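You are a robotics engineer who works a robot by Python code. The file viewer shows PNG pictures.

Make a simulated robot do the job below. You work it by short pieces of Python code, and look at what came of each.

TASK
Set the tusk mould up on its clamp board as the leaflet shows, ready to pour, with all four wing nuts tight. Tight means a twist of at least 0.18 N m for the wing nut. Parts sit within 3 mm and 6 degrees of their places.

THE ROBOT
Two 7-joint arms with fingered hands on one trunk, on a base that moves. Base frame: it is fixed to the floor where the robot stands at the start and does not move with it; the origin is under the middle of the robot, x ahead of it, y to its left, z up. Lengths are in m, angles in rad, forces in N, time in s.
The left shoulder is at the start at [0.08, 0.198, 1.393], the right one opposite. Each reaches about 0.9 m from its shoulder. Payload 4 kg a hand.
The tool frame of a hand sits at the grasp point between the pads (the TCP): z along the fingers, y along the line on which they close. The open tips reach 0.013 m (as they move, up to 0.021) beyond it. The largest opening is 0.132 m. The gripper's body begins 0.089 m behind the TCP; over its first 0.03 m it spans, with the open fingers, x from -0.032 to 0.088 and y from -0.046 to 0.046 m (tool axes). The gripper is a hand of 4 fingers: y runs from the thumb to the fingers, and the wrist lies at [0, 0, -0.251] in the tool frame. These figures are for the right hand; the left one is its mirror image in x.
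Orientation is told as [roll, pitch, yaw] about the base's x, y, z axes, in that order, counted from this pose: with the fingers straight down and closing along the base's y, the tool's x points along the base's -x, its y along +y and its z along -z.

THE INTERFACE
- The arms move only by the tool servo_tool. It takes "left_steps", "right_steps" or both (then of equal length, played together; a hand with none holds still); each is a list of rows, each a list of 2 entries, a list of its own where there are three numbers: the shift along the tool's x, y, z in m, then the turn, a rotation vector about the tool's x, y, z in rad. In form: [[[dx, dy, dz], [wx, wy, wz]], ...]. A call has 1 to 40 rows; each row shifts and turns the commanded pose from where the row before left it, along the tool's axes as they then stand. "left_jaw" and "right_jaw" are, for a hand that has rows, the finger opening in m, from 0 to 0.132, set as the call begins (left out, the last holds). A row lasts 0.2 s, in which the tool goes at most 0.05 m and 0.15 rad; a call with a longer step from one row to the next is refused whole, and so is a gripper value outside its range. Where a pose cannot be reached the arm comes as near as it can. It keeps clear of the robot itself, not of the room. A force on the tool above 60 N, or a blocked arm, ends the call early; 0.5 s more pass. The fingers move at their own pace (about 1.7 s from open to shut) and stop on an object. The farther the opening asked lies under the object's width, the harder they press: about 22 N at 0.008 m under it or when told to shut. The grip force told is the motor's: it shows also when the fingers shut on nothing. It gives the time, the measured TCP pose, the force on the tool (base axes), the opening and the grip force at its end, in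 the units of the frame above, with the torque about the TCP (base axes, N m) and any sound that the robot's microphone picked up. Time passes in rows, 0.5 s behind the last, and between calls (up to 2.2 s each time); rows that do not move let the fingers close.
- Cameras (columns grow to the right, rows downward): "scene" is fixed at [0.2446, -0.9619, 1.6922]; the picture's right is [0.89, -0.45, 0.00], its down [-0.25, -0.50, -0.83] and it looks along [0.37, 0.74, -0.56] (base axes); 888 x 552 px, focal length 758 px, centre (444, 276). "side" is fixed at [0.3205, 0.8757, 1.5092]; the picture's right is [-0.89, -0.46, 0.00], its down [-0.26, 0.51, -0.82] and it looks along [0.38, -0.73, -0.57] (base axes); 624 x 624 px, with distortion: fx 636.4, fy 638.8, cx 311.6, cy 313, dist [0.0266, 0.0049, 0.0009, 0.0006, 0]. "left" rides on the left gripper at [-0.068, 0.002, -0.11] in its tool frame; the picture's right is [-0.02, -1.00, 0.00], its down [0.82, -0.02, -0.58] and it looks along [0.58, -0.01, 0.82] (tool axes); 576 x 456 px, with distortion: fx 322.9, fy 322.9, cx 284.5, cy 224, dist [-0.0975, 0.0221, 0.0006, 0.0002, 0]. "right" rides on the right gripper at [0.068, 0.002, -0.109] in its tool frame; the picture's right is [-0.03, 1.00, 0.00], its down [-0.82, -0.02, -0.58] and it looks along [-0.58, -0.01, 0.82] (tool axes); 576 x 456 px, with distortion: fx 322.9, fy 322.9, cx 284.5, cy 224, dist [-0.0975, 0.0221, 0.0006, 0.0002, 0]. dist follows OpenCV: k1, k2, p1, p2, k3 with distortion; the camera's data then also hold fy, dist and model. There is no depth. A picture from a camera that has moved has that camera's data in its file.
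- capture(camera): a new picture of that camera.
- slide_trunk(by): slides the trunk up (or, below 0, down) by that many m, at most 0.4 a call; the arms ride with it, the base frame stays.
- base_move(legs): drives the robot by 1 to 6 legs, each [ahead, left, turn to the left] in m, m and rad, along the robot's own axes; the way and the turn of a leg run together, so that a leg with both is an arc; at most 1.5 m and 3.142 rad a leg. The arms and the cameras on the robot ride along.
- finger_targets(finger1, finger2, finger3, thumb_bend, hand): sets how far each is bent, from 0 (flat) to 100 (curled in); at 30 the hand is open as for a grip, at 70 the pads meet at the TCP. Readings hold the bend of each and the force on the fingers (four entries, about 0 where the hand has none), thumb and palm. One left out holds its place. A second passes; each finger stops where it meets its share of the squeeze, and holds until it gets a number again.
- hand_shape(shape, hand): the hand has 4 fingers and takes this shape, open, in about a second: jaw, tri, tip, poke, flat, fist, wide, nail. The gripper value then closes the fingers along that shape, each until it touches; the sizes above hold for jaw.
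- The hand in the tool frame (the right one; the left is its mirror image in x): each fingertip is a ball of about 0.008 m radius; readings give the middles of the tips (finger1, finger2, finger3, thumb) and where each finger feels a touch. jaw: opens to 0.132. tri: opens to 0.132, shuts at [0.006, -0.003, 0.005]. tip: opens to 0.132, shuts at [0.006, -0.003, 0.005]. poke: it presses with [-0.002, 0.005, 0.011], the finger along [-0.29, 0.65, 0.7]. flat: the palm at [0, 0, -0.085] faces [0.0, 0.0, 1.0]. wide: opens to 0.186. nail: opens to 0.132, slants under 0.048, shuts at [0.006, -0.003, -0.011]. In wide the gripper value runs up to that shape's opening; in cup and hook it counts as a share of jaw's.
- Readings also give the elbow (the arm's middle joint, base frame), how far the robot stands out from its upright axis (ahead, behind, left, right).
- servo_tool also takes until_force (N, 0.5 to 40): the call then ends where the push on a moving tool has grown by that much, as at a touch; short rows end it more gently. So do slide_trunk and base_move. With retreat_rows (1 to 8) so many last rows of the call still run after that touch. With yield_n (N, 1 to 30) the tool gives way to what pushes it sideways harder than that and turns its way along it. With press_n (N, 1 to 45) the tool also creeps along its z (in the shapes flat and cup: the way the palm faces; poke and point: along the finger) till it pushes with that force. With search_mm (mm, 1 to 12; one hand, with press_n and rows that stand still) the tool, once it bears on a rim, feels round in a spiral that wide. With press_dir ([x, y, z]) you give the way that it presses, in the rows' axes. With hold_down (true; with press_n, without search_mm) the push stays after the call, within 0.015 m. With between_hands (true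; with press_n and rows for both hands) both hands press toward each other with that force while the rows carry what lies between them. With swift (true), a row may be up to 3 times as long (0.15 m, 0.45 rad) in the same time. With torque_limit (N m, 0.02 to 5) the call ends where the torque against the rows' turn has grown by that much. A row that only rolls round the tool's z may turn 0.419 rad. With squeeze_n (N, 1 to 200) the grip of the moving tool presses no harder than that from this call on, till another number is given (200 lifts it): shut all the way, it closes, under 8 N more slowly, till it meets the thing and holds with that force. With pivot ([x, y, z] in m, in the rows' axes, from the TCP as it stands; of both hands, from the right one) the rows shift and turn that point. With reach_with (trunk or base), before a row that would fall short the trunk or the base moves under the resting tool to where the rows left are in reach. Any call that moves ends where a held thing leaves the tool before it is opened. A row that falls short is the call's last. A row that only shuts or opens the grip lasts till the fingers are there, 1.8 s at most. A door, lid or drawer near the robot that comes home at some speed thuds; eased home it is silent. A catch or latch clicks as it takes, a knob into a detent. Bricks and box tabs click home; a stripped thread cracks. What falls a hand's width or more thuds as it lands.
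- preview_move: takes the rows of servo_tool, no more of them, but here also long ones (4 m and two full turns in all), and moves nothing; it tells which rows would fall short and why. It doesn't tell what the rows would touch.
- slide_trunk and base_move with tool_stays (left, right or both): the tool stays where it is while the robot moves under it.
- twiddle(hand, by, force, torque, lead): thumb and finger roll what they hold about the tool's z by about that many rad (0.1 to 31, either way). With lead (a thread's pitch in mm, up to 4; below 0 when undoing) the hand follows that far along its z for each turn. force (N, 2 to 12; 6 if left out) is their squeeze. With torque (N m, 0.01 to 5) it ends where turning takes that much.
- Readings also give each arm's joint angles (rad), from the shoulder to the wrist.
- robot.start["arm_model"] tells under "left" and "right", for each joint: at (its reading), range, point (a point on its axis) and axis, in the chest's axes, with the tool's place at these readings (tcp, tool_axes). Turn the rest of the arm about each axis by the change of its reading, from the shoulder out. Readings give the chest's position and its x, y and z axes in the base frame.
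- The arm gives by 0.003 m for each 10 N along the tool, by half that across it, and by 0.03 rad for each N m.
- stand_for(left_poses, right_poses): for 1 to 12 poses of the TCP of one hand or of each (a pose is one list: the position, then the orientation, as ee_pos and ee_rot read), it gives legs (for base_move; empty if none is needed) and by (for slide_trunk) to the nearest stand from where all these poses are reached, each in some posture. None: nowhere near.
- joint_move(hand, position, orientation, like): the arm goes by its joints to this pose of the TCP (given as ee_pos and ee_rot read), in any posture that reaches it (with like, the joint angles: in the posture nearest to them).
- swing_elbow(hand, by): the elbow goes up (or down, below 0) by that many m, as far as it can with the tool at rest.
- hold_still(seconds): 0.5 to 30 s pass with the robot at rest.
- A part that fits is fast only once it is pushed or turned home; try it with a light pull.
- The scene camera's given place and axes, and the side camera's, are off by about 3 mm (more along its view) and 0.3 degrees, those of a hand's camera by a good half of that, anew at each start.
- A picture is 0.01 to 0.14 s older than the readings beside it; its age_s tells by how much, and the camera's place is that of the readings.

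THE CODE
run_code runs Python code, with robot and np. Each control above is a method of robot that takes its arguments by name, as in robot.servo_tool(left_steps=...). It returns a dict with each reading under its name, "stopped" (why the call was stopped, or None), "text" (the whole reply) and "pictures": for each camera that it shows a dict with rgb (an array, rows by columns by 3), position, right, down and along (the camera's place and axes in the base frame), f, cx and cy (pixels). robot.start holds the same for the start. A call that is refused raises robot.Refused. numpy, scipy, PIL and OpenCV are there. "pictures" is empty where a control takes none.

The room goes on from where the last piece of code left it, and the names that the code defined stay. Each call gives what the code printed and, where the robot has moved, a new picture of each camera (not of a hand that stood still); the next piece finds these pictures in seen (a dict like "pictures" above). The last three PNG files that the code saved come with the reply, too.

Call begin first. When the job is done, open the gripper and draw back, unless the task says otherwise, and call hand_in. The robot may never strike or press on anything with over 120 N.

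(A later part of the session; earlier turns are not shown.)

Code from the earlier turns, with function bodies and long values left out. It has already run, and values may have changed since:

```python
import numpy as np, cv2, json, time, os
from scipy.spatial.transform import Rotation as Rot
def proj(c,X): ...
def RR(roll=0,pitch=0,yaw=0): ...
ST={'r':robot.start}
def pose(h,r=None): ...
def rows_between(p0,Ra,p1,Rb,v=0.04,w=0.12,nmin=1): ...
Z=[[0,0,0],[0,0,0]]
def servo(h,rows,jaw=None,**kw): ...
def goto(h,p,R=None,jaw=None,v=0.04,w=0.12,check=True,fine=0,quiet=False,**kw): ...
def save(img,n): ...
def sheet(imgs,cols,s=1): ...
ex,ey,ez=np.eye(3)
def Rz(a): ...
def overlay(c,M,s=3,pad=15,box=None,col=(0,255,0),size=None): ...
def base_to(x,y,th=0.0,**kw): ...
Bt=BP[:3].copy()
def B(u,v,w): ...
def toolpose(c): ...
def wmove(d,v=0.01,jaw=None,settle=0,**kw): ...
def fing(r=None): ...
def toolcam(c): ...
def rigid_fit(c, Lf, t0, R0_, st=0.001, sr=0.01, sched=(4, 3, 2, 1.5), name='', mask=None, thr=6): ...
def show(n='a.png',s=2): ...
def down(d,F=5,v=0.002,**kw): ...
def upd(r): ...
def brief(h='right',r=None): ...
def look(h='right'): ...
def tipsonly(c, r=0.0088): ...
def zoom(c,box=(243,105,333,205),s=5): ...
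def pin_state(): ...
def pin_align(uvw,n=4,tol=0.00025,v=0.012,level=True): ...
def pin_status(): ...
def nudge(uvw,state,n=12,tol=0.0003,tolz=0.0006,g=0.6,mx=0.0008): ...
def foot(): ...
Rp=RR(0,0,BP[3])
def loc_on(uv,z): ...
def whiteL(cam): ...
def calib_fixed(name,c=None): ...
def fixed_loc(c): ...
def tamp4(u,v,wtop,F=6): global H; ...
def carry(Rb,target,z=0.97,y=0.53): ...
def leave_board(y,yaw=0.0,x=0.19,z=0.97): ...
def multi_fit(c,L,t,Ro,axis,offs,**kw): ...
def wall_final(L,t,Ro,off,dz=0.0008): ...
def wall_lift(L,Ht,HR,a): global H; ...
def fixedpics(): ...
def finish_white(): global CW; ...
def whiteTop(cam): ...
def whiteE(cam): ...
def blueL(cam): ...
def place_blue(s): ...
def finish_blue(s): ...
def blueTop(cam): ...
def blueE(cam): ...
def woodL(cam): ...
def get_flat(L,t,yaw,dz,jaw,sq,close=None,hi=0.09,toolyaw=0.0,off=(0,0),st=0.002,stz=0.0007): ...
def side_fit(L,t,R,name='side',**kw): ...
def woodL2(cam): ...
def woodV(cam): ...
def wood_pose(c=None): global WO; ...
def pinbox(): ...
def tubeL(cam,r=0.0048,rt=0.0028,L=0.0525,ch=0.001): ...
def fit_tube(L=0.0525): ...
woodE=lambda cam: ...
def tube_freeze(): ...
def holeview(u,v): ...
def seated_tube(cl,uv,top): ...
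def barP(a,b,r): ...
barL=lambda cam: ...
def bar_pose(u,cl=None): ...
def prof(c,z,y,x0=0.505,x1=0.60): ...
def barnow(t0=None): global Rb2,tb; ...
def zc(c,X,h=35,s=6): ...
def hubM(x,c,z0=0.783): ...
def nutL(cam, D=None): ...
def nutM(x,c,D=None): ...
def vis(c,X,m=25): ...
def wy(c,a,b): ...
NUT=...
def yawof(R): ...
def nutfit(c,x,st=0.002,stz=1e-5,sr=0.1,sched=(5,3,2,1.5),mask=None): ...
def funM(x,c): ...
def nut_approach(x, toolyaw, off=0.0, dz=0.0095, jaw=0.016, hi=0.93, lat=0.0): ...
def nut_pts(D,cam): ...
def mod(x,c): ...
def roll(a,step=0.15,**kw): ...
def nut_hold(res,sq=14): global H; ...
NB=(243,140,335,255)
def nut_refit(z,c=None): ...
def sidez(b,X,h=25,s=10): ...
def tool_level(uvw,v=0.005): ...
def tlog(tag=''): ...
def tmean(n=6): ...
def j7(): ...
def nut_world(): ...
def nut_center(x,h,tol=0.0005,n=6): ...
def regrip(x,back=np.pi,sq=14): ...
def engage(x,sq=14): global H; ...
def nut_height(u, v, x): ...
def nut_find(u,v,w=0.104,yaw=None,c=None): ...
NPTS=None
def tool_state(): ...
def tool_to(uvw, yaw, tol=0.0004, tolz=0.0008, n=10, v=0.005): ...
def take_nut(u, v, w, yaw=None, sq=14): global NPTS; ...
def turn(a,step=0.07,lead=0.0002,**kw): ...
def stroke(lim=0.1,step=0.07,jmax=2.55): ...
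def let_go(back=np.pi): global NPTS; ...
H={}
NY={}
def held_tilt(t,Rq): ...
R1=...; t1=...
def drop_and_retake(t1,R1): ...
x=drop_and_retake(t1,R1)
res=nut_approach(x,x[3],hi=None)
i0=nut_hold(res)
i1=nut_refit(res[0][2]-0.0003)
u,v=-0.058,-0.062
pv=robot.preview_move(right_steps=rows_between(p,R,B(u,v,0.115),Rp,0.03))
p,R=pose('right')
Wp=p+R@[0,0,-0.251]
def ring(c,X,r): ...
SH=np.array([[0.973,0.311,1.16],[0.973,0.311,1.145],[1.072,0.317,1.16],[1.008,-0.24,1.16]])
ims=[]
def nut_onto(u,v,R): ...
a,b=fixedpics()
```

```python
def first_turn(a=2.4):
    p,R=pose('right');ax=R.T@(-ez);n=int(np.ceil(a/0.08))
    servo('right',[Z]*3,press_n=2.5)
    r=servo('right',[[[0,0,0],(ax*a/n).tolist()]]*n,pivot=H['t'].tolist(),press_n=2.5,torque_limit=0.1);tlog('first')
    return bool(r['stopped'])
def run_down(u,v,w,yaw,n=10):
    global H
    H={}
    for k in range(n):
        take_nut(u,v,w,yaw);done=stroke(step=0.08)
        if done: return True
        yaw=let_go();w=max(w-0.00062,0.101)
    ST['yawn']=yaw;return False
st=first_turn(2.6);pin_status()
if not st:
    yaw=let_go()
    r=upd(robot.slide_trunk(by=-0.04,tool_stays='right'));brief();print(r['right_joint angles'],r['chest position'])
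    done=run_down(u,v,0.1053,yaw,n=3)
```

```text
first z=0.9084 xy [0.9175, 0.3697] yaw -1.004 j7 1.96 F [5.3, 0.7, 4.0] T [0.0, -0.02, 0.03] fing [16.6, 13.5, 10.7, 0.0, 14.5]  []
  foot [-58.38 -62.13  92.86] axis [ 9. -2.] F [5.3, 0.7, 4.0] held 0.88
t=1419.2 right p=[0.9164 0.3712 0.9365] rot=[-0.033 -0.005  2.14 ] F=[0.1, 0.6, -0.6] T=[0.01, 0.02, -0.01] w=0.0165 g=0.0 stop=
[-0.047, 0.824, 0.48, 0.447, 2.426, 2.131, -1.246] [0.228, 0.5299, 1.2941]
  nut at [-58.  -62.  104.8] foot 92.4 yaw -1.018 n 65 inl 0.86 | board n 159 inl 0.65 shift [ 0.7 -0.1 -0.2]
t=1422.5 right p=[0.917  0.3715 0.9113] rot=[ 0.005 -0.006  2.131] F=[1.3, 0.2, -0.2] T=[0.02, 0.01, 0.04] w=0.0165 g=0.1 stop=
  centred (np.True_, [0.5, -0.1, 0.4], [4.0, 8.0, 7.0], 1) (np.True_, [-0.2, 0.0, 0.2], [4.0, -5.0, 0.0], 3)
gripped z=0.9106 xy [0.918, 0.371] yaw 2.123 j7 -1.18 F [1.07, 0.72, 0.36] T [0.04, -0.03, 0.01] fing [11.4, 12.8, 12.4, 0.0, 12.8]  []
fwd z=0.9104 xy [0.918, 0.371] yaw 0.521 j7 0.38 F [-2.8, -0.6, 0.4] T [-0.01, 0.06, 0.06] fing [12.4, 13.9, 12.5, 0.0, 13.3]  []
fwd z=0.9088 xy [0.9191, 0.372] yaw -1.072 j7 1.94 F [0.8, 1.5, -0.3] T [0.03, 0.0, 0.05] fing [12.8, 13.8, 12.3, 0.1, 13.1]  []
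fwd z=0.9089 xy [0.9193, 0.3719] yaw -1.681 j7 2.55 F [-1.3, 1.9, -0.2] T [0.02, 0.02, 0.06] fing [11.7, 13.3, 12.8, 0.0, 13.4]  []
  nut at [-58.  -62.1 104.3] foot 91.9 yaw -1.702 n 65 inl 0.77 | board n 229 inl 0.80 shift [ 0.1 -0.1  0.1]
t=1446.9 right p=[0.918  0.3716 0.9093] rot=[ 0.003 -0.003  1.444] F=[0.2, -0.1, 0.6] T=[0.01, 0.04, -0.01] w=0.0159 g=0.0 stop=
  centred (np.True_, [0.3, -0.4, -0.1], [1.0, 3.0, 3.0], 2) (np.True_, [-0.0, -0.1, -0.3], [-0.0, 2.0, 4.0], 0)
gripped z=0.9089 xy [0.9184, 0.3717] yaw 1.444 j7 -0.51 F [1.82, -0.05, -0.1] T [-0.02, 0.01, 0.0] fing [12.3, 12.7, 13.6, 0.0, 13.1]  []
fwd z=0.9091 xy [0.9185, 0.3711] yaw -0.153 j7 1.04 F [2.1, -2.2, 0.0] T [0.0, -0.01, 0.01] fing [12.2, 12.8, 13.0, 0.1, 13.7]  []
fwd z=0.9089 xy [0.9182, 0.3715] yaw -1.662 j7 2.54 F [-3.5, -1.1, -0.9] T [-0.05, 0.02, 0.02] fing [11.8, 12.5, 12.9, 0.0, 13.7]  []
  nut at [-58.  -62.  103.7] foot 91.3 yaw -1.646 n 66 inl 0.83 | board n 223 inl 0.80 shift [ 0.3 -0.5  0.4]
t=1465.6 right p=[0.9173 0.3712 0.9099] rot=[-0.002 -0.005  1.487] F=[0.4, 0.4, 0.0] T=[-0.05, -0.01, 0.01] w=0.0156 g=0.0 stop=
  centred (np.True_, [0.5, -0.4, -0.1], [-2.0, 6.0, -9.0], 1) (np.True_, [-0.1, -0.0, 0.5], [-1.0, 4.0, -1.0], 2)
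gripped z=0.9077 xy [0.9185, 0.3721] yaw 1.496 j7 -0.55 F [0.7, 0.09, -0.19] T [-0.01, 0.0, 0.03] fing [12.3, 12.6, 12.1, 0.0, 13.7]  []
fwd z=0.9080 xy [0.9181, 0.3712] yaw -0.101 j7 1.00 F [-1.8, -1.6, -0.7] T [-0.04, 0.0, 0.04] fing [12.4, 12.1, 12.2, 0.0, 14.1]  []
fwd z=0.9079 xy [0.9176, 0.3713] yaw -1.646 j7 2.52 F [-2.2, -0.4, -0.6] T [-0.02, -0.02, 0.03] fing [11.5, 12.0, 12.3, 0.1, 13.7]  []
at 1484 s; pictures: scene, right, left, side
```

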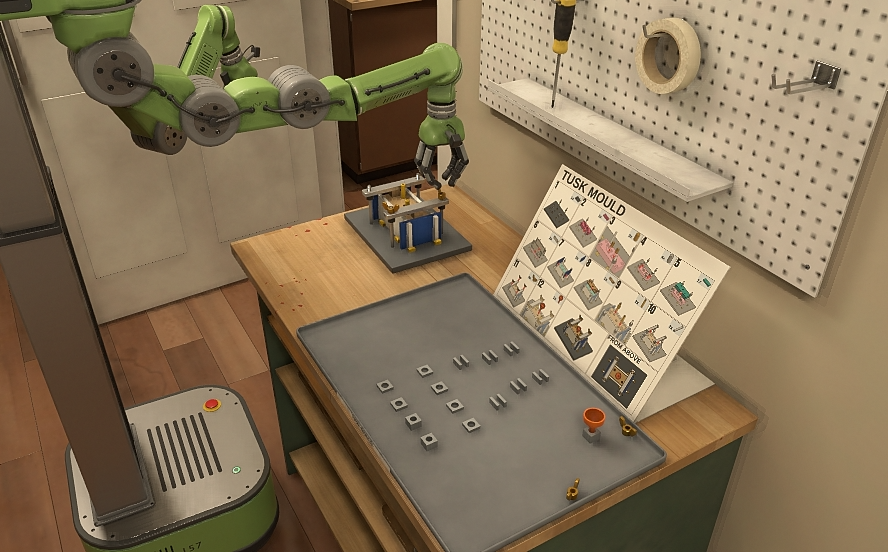

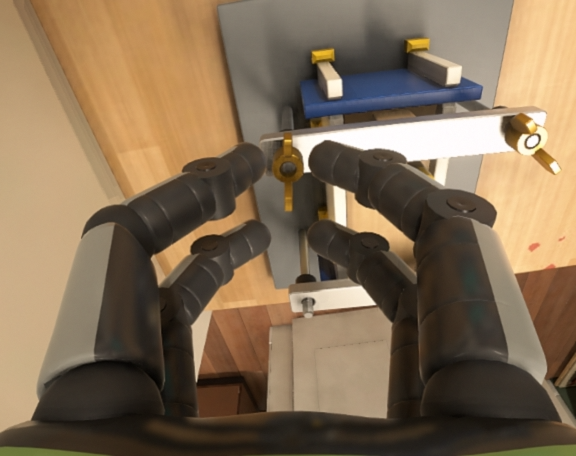

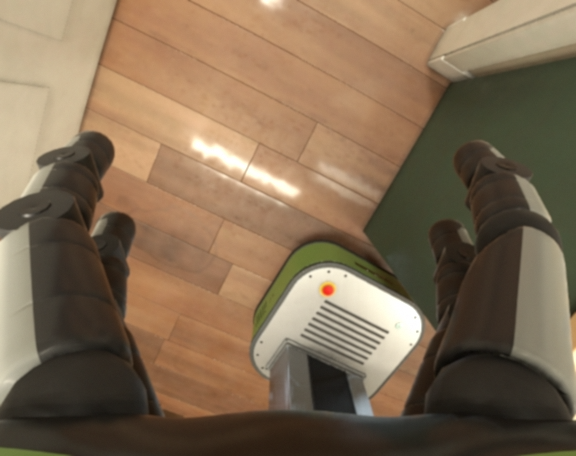

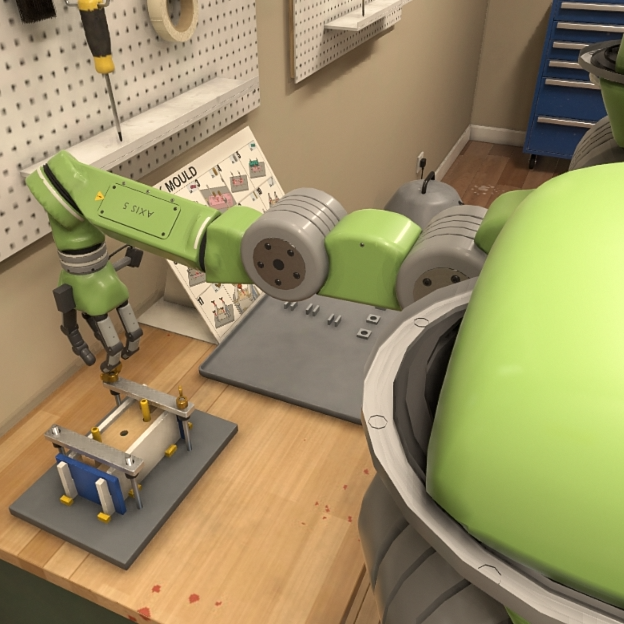

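```python
done=run_down(u,v,0.1032,ST['yawn'],n=6);print(done,tmean())
a,b=fixedpics();save(sheet([zoom(look(),NB,5),sidez(a,B(u,v,0.105)),sidez(b,B(u,v,0.105))],3),'b.png')
```

```text
nut at [-58.  -62.  103.1] foot 90.7 yaw -1.651 n 65 inl 0.80 | board n 217 inl 0.77 shift [ 0.8 -0.6 -0. ]
t=1486.2 right p=[0.9174 0.3719 0.9077] rot=[ 0.    -0.003  1.494] F=[-0.4, 0.3, -0.6] T=[-0.02, -0.01, 0.0] w=0.0164 g=0.0 stop=
  centred (np.True_, [-0.1, 0.4, -1.3], [0.0, 1.0, -0.0], 1) (np.True_, [0.1, -0.1, 0.6], [-1.0, 0.0, -1.0], 0)
gripped z=0.9072 xy [0.9176, 0.3718] yaw 1.494 j7 -0.53 F [0.68, 0.31, 0.41] T [-0.02, -0.03, -0.04] fing [12.7, 11.6, 12.2, 0.1, 12.6]  []
fwd z=0.9073 xy [0.9183, 0.3705] yaw -0.104 j7 1.02 F [-2.0, 0.6, 0.2] T [0.01, -0.01, 0.05] fing [12.2, 12.5, 12.2, 0.1, 12.9]  []
fwd z=0.9070 xy [0.9182, 0.3706] yaw -1.639 j7 2.53 F [1.6, -2.0, -0.2] T [-0.02, 0.01, 0.03] fing [12.4, 12.8, 11.7, 0.1, 12.6]  []
  nut at [-58.  -62.  102.5] foot 90.1 yaw -1.621 n 65 inl 0.77 | board n 218 inl 0.81 shift [ 0.3  0.3 -0. ]
t=1505.2 right p=[0.9168 0.3705 0.9078] rot=[ 0.005 -0.001  1.511] F=[-0.3, 1.0, 0.1] T=[0.01, 0.0, 0.03] w=0.0161 g=0.1 stop=
  centred (np.True_, [-0.1, -0.5, -0.2], [5.0, 2.0, -12.0], 1) (np.True_, [0.2, 0.1, -0.8], [3.0, 1.0, -12.0], 0)
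gripped z=0.9074 xy [0.917, 0.3706] yaw 1.511 j7 -0.54 F [1.2, -0.26, 0.12] T [-0.05, -0.02, 0.03] fing [11.5, 12.3, 12.2, 0.0, 12.5]  []
fwd z=0.9071 xy [0.918, 0.3708] yaw -0.084 j7 1.00 F [-0.4, -0.5, 0.1] T [-0.02, -0.02, -0.03] fing [11.9, 12.7, 12.6, 0.0, 13.0]  []
fwd z=0.9069 xy [0.9177, 0.3711] yaw -1.634 j7 2.53 F [-2.3, -1.3, 0.3] T [-0.01, 0.0, 0.04] fing [11.5, 12.2, 12.7, 0.0, 13.6]  []
  nut at [-58.  -62.  101.8] foot 89.4 yaw -1.620 n 66 inl 0.91 | board n 217 inl 0.76 shift [ 0.4 -0.7 -0. ]
t=1524.6 right p=[0.9179 0.3723 0.9078] rot=[0.007 0.001 1.514] F=[-0.1, 1.0, 0.2] T=[0.02, 0.04, 0.02] w=0.0161 g=0.0 stop=
  centred (np.True_, [-0.5, -0.2, 0.5], [7.0, -2.0, -7.0], 2) (np.True_, [0.1, -0.2, -0.7], [5.0, -4.0, -6.0], 0)
gripped z=0.9075 xy [0.9181, 0.3722] yaw 1.517 j7 -0.54 F [-1.12, 0.17, 0.38] T [-0.03, 0.01, 0.02] fing [11.6, 13.1, 11.7, 0.0, 12.1]  []
fwd z=0.9074 xy [0.9184, 0.3725] yaw -0.082 j7 1.00 F [1.7, 1.1, 0.2] T [0.01, 0.0, 0.02] fing [11.7, 13.4, 11.9, 0.0, 12.2]  []
fwd z=0.9077 xy [0.917, 0.3703] yaw -1.626 j7 2.53 F [1.2, -1.9, -1.3] T [0.02, -0.02, 0.05] fing [11.6, 12.8, 11.8, 0.1, 12.5]  []
  nut at [-58.1 -62.  101.3] foot 88.9 yaw -1.619 n 65 inl 0.88 | board n 221 inl 0.77 shift [ 0.3 -0.6  0.6]
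t=1544.8 right p=[0.9185 0.371  0.9073] rot=[ 0.003 -0.004  1.522] F=[0.4, 1.0, 1.0] T=[0.01, -0.01, 0.0] w=0.0172 g=0.0 stop=
  centred (np.True_, [-0.2, 0.1, -0.9], [3.0, 5.0, -3.0], 1) (np.True_, [-0.2, -0.1, -0.5], [3.0, 4.0, -2.0], 0)
gripped z=0.9068 xy [0.9186, 0.3709] yaw 1.522 j7 -0.54 F [0.87, 0.43, -0.11] T [-0.02, 0.01, 0.0] fing [11.6, 12.6, 12.2, 0.1, 12.8]  []
fwd z=0.9071 xy [0.9185, 0.3717] yaw -0.079 j7 1.02 F [2.2, -2.9, 0.0] T [-0.03, -0.04, 0.0] fing [11.6, 12.7, 12.4, 0.1, 14.1]  []
fwd z=0.9069 xy [0.9183, 0.3714] yaw -1.608 j7 2.52 F [-0.6, -2.2, 0.1] T [-0.02, 0.03, 0.05] fing [12.3, 12.8, 11.1, 0.0, 14.5]  []
  nut at [-58.  -62.  100.8] foot 88.4 yaw -1.653 n 66 inl 0.77 | board n 223 inl 0.81 shift [0.1 0.1 0. ]
t=1564.5 right p=[0.9184 0.371  0.9075] rot=[-0.001 -0.001  1.488] F=[0.7, 0.6, -0.4] T=[-0.03, 0.02, 0.05] w=0.0155 g=0.0 stop=
  centred (np.True_, [0.1, -0.2, -0.1], [-3.0, -1.0, -3.0], 2) (np.True_, [0.3, 0.2, -0.1], [-3.0, -2.0, -3.0], 1)
gripped z=0.9060 xy [0.9178, 0.3714] yaw 1.490 j7 -0.50 F [1.5, 0.22, 0.32] T [0.0, -0.01, 0.03] fing [12.4, 12.6, 12.2, 0.1, 14.5]  []
fwd z=0.9059 xy [0.9174, 0.3711] yaw 0.785 j7 0.18 F [1.1, -2.5, 0.1] T [-0.06, -0.01, 0.03] fing [12.8, 12.8, 13.3, 0.1, 14.5] stopped in row 10 (right hand): the torque grew by the amount asked; the commanded pose is now the measured on []
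True (array([-0.0183, -0.025 ,  0.01  ]), array([ 1.1533, -2.305 , -0.025 ]))
at 1573 s; pictures: scene, right, side, b.png
```

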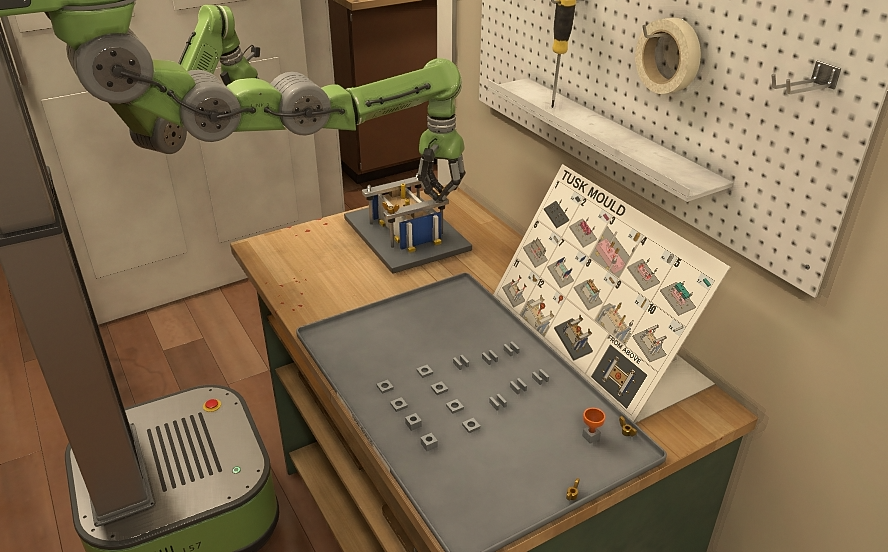

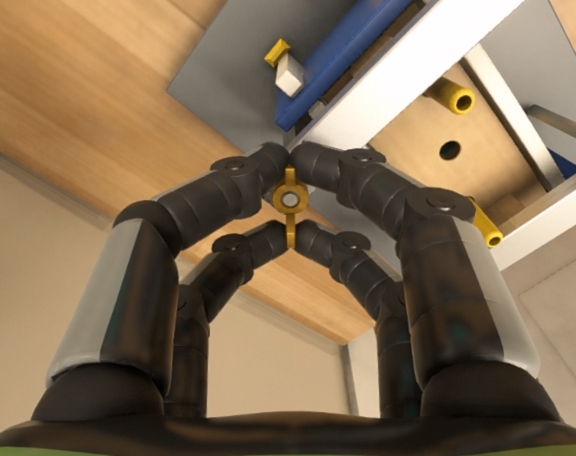

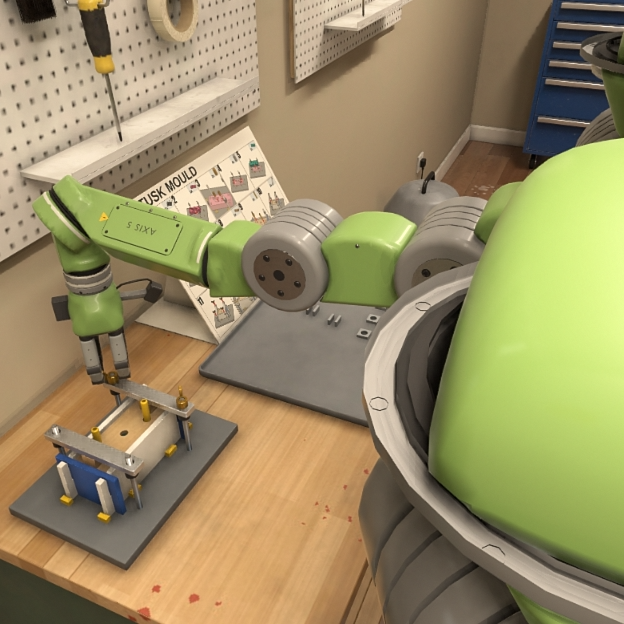

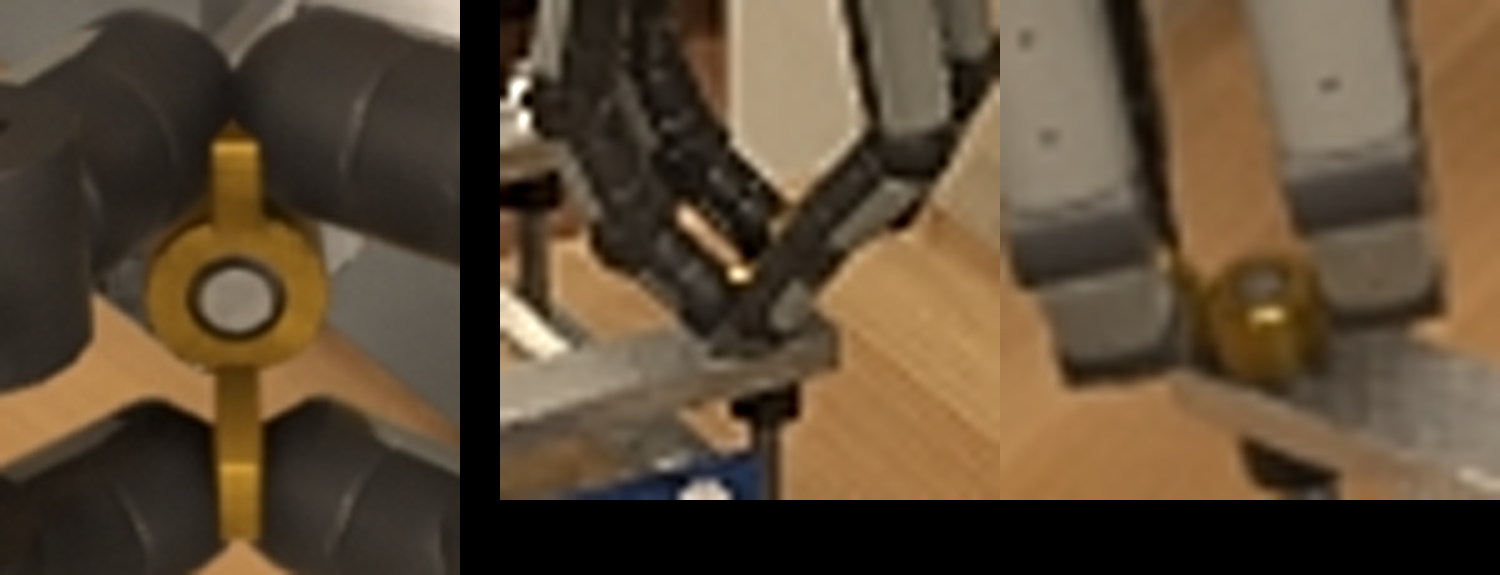

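```python
def wing_yaw():
    c=look();cc=toolcam(c)
    t,Rq=rigid_fit(cc,nutL,np.array([0,0,0.009]),Rot.from_rotvec([0,-np.pi,0]).as_matrix()@Rz(ST.get('dfl',0)),st=np.array([0.0007,0.0007,0]),sr=np.array([0,0,0.1]),mask=tipsonly(c,0.0078),sched=(6,4,2,1.5),thr=4)
    p,R=toolpose(c);d=np.arctan2(Rq[1,0],-Rq[0,0]);ST['dfl']=d;ST['c']=c
    return yawof(-R)+d,d,ST['fit']['inl']
def tighten(target,step=0.05,n=30,k=6):
    ST['dfl']=0;T=0
    for i in range(n):
        if j7()>2.75: print('wrist at its end');return False
        s=step if T<target-0.06 else step*0.6
        servo('right',[[[0,0,0],[0,0,s/2]]]*2+[Z]);txt=ST['r']['text']
        T,F=tmean(k);T=T[2];wy_,d,inl=wing_yaw()
        print('  yaw %.3f wing %.3f (lag %.3f inl %.2f) T=%.3f F=%s fing %s'%(ST['r']['right_ee_rot'][2],wy_,d,inl,T,np.round(F,1),ST['r']['right_finger forces'][:5]),[l for l in txt.split('\n') if 'sound' in l or 'hear' in l])
        if T>=target: return True
    return False
tighten(0.15,step=0.06,n=22)
save(zoom(ST['c'],NB,5),'a.png')
```

```text
yaw 0.730 wing 0.739 (lag 0.010 inl 0.90) T=0.158 F=[ 1.2 -2.4 -0. ] fing [11.1, 14.2, 11.6, 0.1, 16.5] []
at 1577 s; pictures: scene, right, side, a.png
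```

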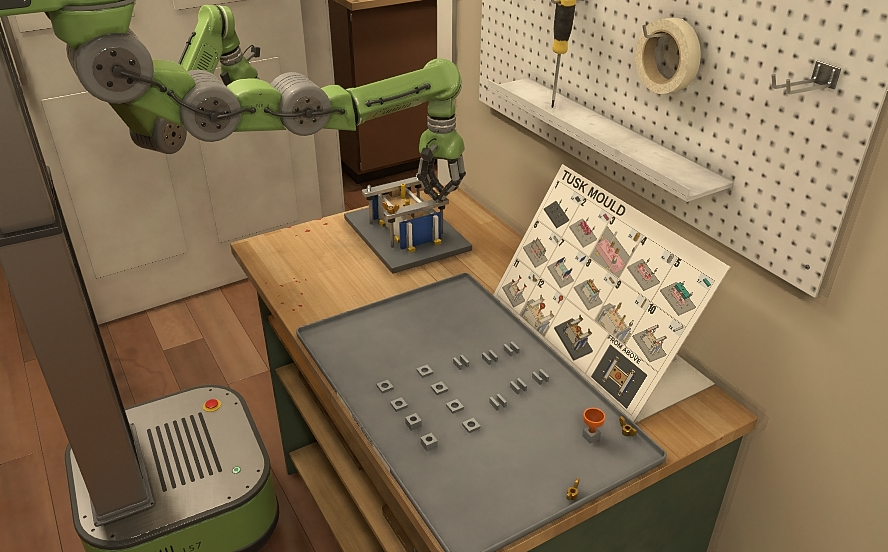

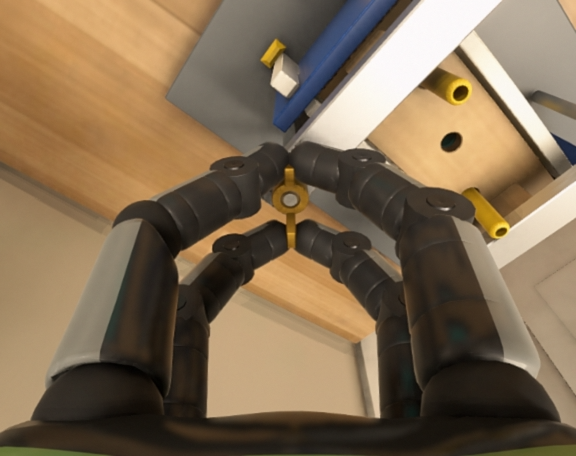

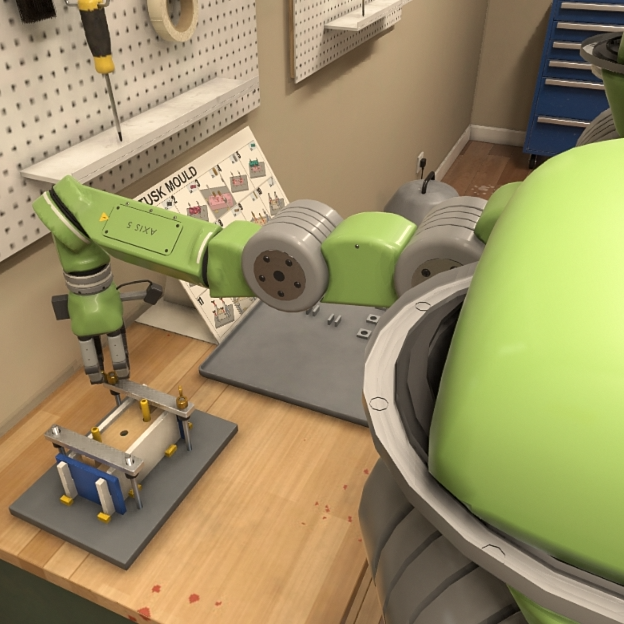

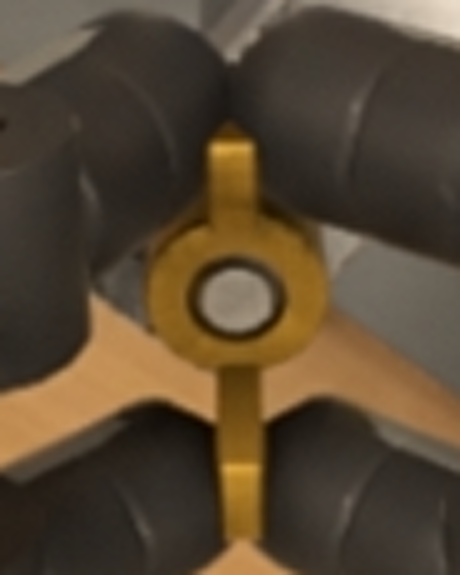

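```python
tighten(0.26,step=0.025,n=20)
save(zoom(ST['c'],NB,5),'a.png');print(ST['r']['text'][-400:])
```

```text
yaw 0.701 wing 0.712 (lag 0.011 inl 0.90) T=0.162 F=[ 1.4 -2.6 -0. ] fing [11.1, 14.2, 11.5, 0.0, 16.6] []
  yaw 0.679 wing 0.692 (lag 0.013 inl 0.83) T=0.163 F=[ 1.7 -2.2  0.4] fing [11.2, 14.2, 11.4, 0.1, 16.9] []
  yaw 0.653 wing 0.665 (lag 0.013 inl 0.86) T=0.177 F=[ 1.7 -2.2  0.3] fing [11.2, 14.2, 11.2, 0.1, 16.9] []
  yaw 0.631 wing 0.644 (lag 0.014 inl 0.86) T=0.185 F=[ 1.7 -2.2  0.4] fing [11.2, 14.3, 11.4, 0.0, 16.8] []
  yaw 0.605 wing 0.620 (lag 0.014 inl 0.88) T=0.167 F=[ 1.1 -2.5  0.4] fing [11.5, 14.1, 11.2, 0.0, 17.0] []
  yaw 0.578 wing 0.593 (lag 0.015 inl 0.90) T=0.192 F=[ 1.1 -2.2  0. ] fing [11.3, 14.2, 11.3, 0.1, 16.8] []
  yaw 0.556 wing 0.572 (lag 0.016 inl 0.88) T=0.178 F=[ 0.4 -2.5  0.3] fing [10.8, 14.6, 11.4, 0.0, 16.3] []
  yaw 0.526 wing 0.552 (lag 0.025 inl 0.88) T=0.197 F=[-1.8 -2.   0.2] fing [10.9, 15.2, 10.7, 0.1, 16.2] []
  yaw 0.506 wing 0.534 (lag 0.029 inl 0.93) T=0.198 F=[-1.6 -1.   0.1] fing [11.2, 14.9, 10.6, 0.1, 15.6] []
  yaw 0.481 wing 0.514 (lag 0.031 inl 0.90) T=0.200 F=[-2.1 -1.1  0. ] fing [11.5, 15.6, 10.7, 0.1, 16.4] []
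  yaw 0.452 wing 0.481 (lag 0.030 inl 0.85) T=0.203 F=[-2.1 -1.6  0.3] fing [11.2, 15.7, 10.8, 0.1, 16.7] []
  yaw 0.440 wing 0.489 (lag 0.048 inl 0.85) T=0.207 F=[ 1.5 -2.1 -0. ] fing [10.4, 15.4, 11.6, 0.0, 16.6] []
  yaw 0.430 wing 0.470 (lag 0.041 inl 0.85) T=0.203 F=[ 1.8 -2.1  0.5] fing [10.4, 15.3, 11.4, 0.0, 16.7] []
  yaw 0.414 wing 0.441 (lag 0.028 inl 0.86) T=0.232 F=[ 1.8 -2.1  0.7] fing [9.6, 15.6, 11.3, 0.0, 16.5] []
  yaw 0.396 wing 0.420 (lag 0.025 inl 0.88) T=0.223 F=[ 1.9 -2.2  0.7] fing [9.7, 15.7, 11.5, 0.0, 16.6] []
  yaw 0.385 wing 0.415 (lag 0.030 inl 0.90) T=0.225 F=[ 1.9 -2.2  0.6] fing [9.5, 15.1, 10.6, 0.0, 16.6] []
  yaw 0.367 wing 0.395 (lag 0.028 inl 0.91) T=0.238 F=[ 2.  -2.1  0.7] fing [9.5, 15.1, 10.7, 0.0, 16.8] []
  yaw 0.346 wing 0.382 (lag 0.036 inl 0.86) T=0.230 F=[ 1.7 -2.   0.5] fing [9.5, 15.2, 10.6, 0.0, 16.8] []
  yaw 0.337 wing 0.366 (lag 0.028 inl 0.86) T=0.232 F=[ 1.8 -2.6  0.6] fing [9.6, 15.1, 10.6, 0.1, 17.0] []
  yaw 0.320 wing 0.355 (lag 0.035 inl 0.83) T=0.242 F=[ 0.9 -2.   0.4] fing [9.6, 15.2, 10.3, 0.0, 17.0] []
-0.0016, 0.0067]]
right_joint angles: [-0.056, 0.922, 0.229, 0.522, 2.449, 2.047, 0.625]
right_elbow: [0.6051, 0.3528, 1.1624]
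trunk travel left (down, up): [-0.712, 0.128]
robot x, y, heading: [0.2245, 0.5282, 0.008]
stands out: [0.751, 0.275, 0.536, 0.275]
chest position: [0.2287, 0.5294, 1.3028]
chest axes: [[1.0, 0.0073, -0.0031], [-0.0073, 1.0, -0.0004], [0.0031, 0.0004, 1.0]]
stops so far: 1
at 1652 s; pictures: scene, right, side, a.png
```

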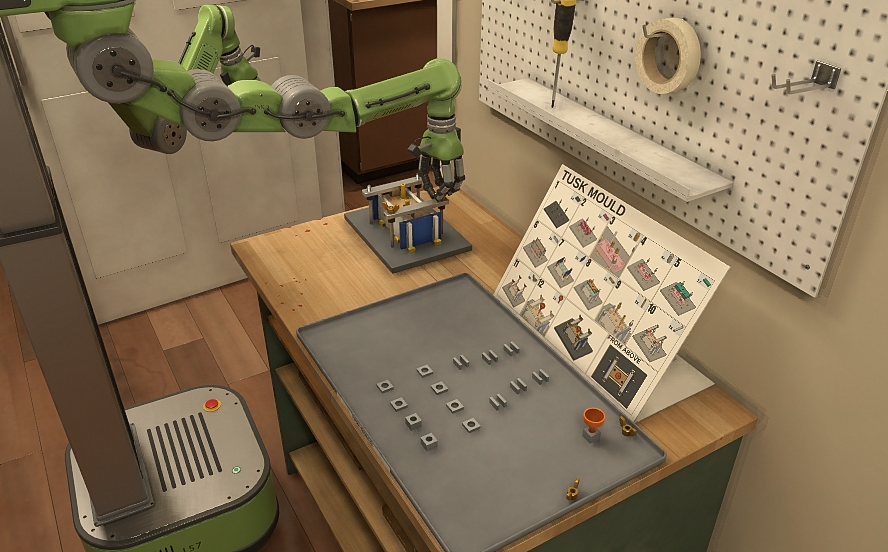

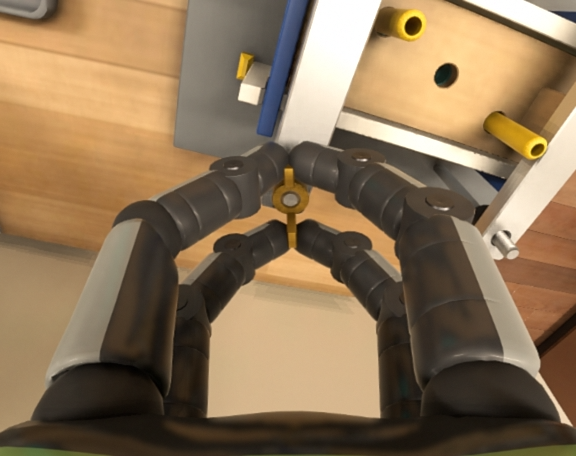

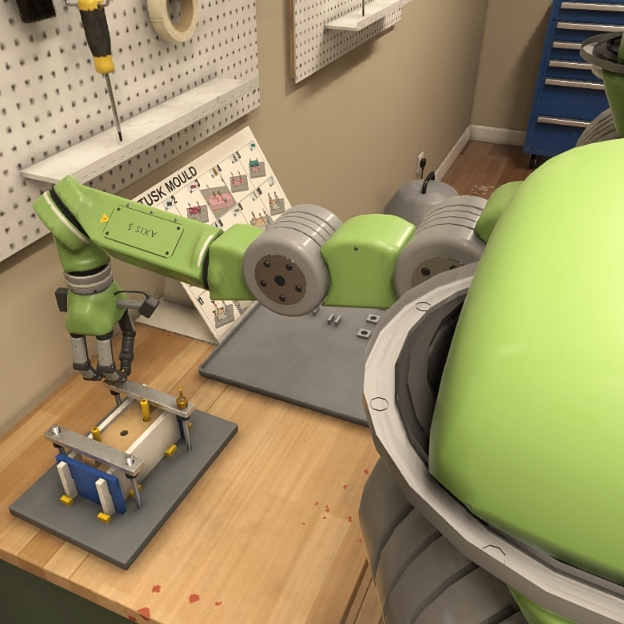

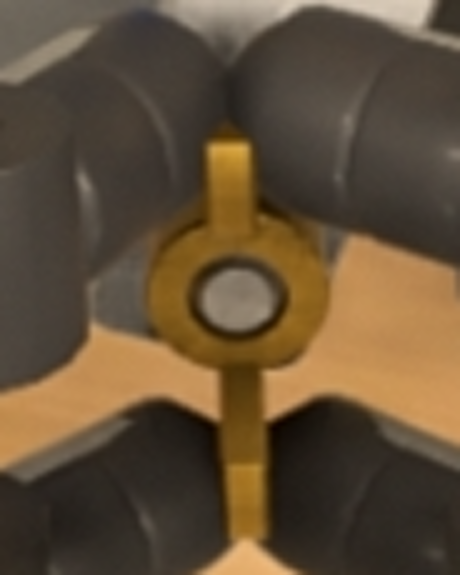

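```python
TQ={}
def tighten(target=0.265,k=6,n=14):
    ST['dfl']=0;T=0;L=[];s=0.06
    for i in range(n):
        if j7()+s>2.8: print('wrist at its end');return None
        m=max(2,int(np.ceil(s/0.04)));r=servo('right',[[[0,0,0],[0,0,s/m]]]*m+[Z]);txt=r['text']
        T,F=tmean(k);T=T[2];wy_,d,inl=wing_yaw();L.append((wy_,T))
        snd=[l for l in txt.split('\n') if 'sound' in l or 'hear' in l or 'crack' in l]
        print('  yaw %.3f wing %.3f (lag %.3f inl %.2f) T=%.3f F=%s'%(ST['r']['right_ee_rot'][2],wy_,d,inl,T,np.round(F,1)),snd)
        if snd: raise RuntimeError('sound')
        if T>=target-0.005: return T
        s=float(np.clip((target-T)/0.21*0.6,0.05,0.25))
    return None
def release_tight(u,v):
    global NPTS
    T,F=tmean(12);print('  final torque %.3f'%T[2]);TQ[(u,v)]=round(T[2],3);wy_=wing_yaw()[0]
    servo('right',[[[0,0,0],[0,0,-0.03]]]*2+[Z]);let_go(back=0);servo('right',[Z]*3,0.04);wmove([0,0,0.012],v=0.008,settle=1)
    w,NY[(u,v)],_=nut_find(u,v,0.1005,wy_);return overlay(ST['cl'],ST['M'],size=450)
def hop(u,v,yaw):
    # move over another post, high above the wings, and turn the tool to this (unwrapped) yaw
    p,R=pose('right');goto('right',[p[0],p[1],Bt[2]+0.16],R,v=0.01,quiet=True,jaw=0.016);goto('right',B(u,v,0.16),R,v=0.02,quiet=True)
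    y0=yawof(-R);y0+=2*np.pi*np.round((0.85-j7()-y0)/(2*np.pi))
    if abs(y0-yaw)>0.02: roll(y0-yaw,0.25)
    servo('right',[Z]);print('  hop',ST['r']['right_ee_rot'],j7())
T=tighten();i0=release_tight(u,v)
u,v=-0.058,0.062;hop(u,v,NY[(u,v)]+np.pi)
take_nut(u,v,0.1008,NY[(u,v)]);T=tighten();print(T)
if T: save(sheet([i0,release_tight(u,v)],2),'a.png')
```

```text
yaw 0.262 wing 0.296 (lag 0.034 inl 0.83) T=0.258 F=[-1.6 -1.1  0.1] []
  yaw 0.212 wing 0.244 (lag 0.031 inl 0.87) T=0.273 F=[-1.7 -1.4 -0.1] []
  final torque 0.251
  nut at [-58.  -61.9 100.8] foot 88.4 yaw 0.229 n 66 inl 0.83 | board n 139 inl 0.84 shift [-0.3 -0.2  0. ]
  hop [-0.001, 0.0, 2.309] -1.536
  nut at [-58.  62. 101.] foot 88.6 yaw -0.846 n 64 inl 0.80 | board n 192 inl 0.81 shift [ 0.2 -0.9  0.7]
t=1681.0 right p=[0.7953 0.3674 0.9042] rot=[0.002 0.003 2.302] F=[0.0, 0.4, 0.2] T=[-0.03, 0.0, 0.0] w=0.0171 g=0.0 stop=
  centred (np.True_, [0.4, -0.5, 0.1], [0.0, -6.0, 8.0], 1) (np.True_, [-0.1, 0.4, 0.1], [5.0, 2.0, -1.0], 3)
gripped z=0.9049 xy [0.7942, 0.3666] yaw 2.297 j7 -1.44 F [2.3, 1.27, -0.01] T [-0.03, -0.08, 0.05] fing [11.4, 11.5, 12.2, 0.0, 13.9]  []
  yaw 2.241 wing 2.279 (lag 0.038 inl 0.95) T=0.152 F=[2.2 1.7 0. ] []
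  yaw 1.990 wing 2.044 (lag 0.055 inl 0.93) T=0.217 F=[2.7 1.5 0. ] []
  yaw 1.859 wing 1.918 (lag 0.059 inl 1.00) T=0.243 F=[ 2.4  1.8 -0.1] []
  yaw 1.793 wing 1.847 (lag 0.053 inl 0.95) T=0.263 F=[ 2.6  1.9 -0.1] []
0.26333333333333336
  final torque 0.233
  nut at [-58.   62.2 100.6] foot 88.2 yaw 1.859 n 66 inl 0.80 | board n 233 inl 0.82 shift [ 0.6 -0.2 -0.4]
at 1714 s; pictures: scene, right, side, a.png
```

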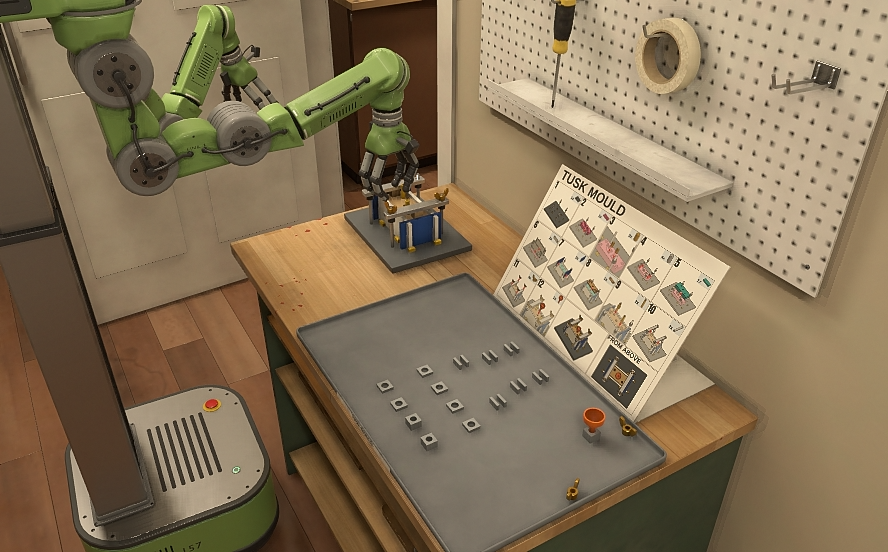

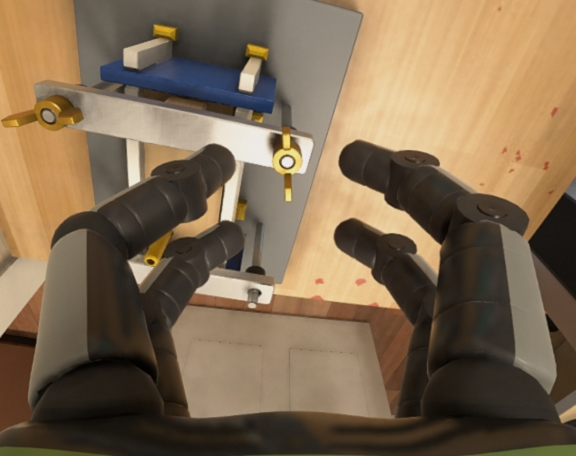

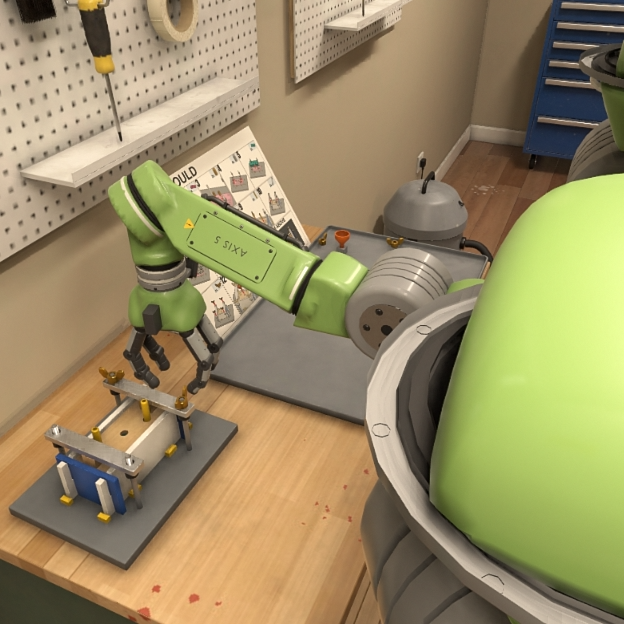

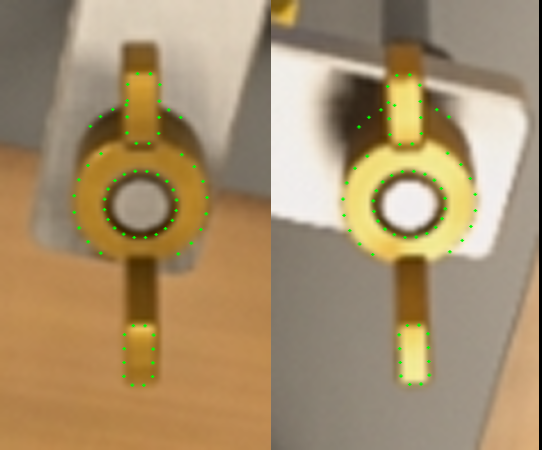

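```python
def to_tray(up=0.0):
    p,R=pose('right');goto('right',[p[0],p[1],0.97],R,v=0.015,quiet=True);goto('right',[0.78,0.38,0.99],R,v=0.025,quiet=True)
    if up: upd(robot.slide_trunk(by=up,tool_stays='right'))
    y0=yawof(-R);y0+=2*np.pi*np.round((0.85-j7()-y0)/(2*np.pi))
    goto('right',[0.74,0.36,0.99],RR(0,0,y0/2),v=0.03,quiet=True);goto('right',[0.74,0.36,0.99],RR(0,0,0.5),v=0.03,quiet=True)
    base_to(0.2,-0.1)
to_tray(0.025)
res=nut_approach(NUT[2],NUT[2][3],off=0.0135+0.018,dz=0.009,jaw=0.013)
ims=[overlay(ST['c'],ST['M'],size=450,pad=40)]
if res:
    servo('right',[Z],0.0,squeeze_n=10);servo('right',[Z,Z]);brief();fing();t1,R1,i0=held_tilt(*res)
    wmove([0,0,0.004],v=0.001,settle=3);t1,R1,i1=held_tilt(t1,R1);ims+=[i1]
    if np.abs(R1[:2,2]).max()<0.12:
        wmove([-0.022,0.075,0],v=0.008,settle=1);t1,R1,i2=held_tilt(t1,R1);ims.append(i2)
        down(0.007,F=1.2,v=0.0007);t1,R1,i3=held_tilt(t1,R1);ims.append(i3)
save(sheet(ims,4),'a.png')
```

```text
base [0.1954, -0.0976, 0.0] chest [0.2009, -0.0955, 1.3168] None
  nut [ 0.7582 -0.3785  0.7957  0.5388] inl 0.89 64
  nut in tool [31.9  0.6 29.6] [ 0.004 -0.001 -0.012] inl 0.89 1
  nut in tool [31.5 -0.1  9.4] [-0.003  0.001  0.004] inl 0.86 2
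t=1731.8 right p=[ 0.7849 -0.3624  0.8049] rot=[-0.003 -0.002  0.552] F=[0.5, -0.5, 0.1] T=[0.0, -0.02, 0.01] w=0.0132 g=0.1 stop=
t=1733.5 right p=[ 0.7848 -0.3624  0.8048] rot=[-0.003 -0.002  0.552] F=[-0.08, -0.31, 0.09] T=[0.01, -0.03, -0.01] w=0.0001 g=10.4 stop=
   fingers [9.1, 0.1, 0.1, 0.0, 9.1, 0.0] [[17.8, 8.9, 4.9], [-18.3, 5.7, 2.9], [-17.9, -4.2, 3.6], [18.0, -7.1, 5.6]]
  in hand [31.7  0.5  8.2] axis [ 0.006  0.003 -1.   ] inl 0.86
  in hand [31.7  0.5  8.2] axis [ 0.012  0.002 -1.   ] inl 0.83
  in hand [31.6  0.5  8.5] axis [ 0.014 -0.    -1.   ] inl 0.86
t=1739.9 right p=[ 0.7631 -0.2875  0.8047] rot=[-0.003  0.     0.552] F=[0.2, 0.6, 0.4] T=[-0.02, 0.0, -0.01] w=0.0001 g=10.0 stop=stopped in row 9 (right hand): the force on the tool changed by as much as 
  in hand [31.6  0.5  8.3] axis [-0.015 -0.003 -1.   ] inl 0.88
at 1740 s; pictures: scene, right, left, side, a.png
```

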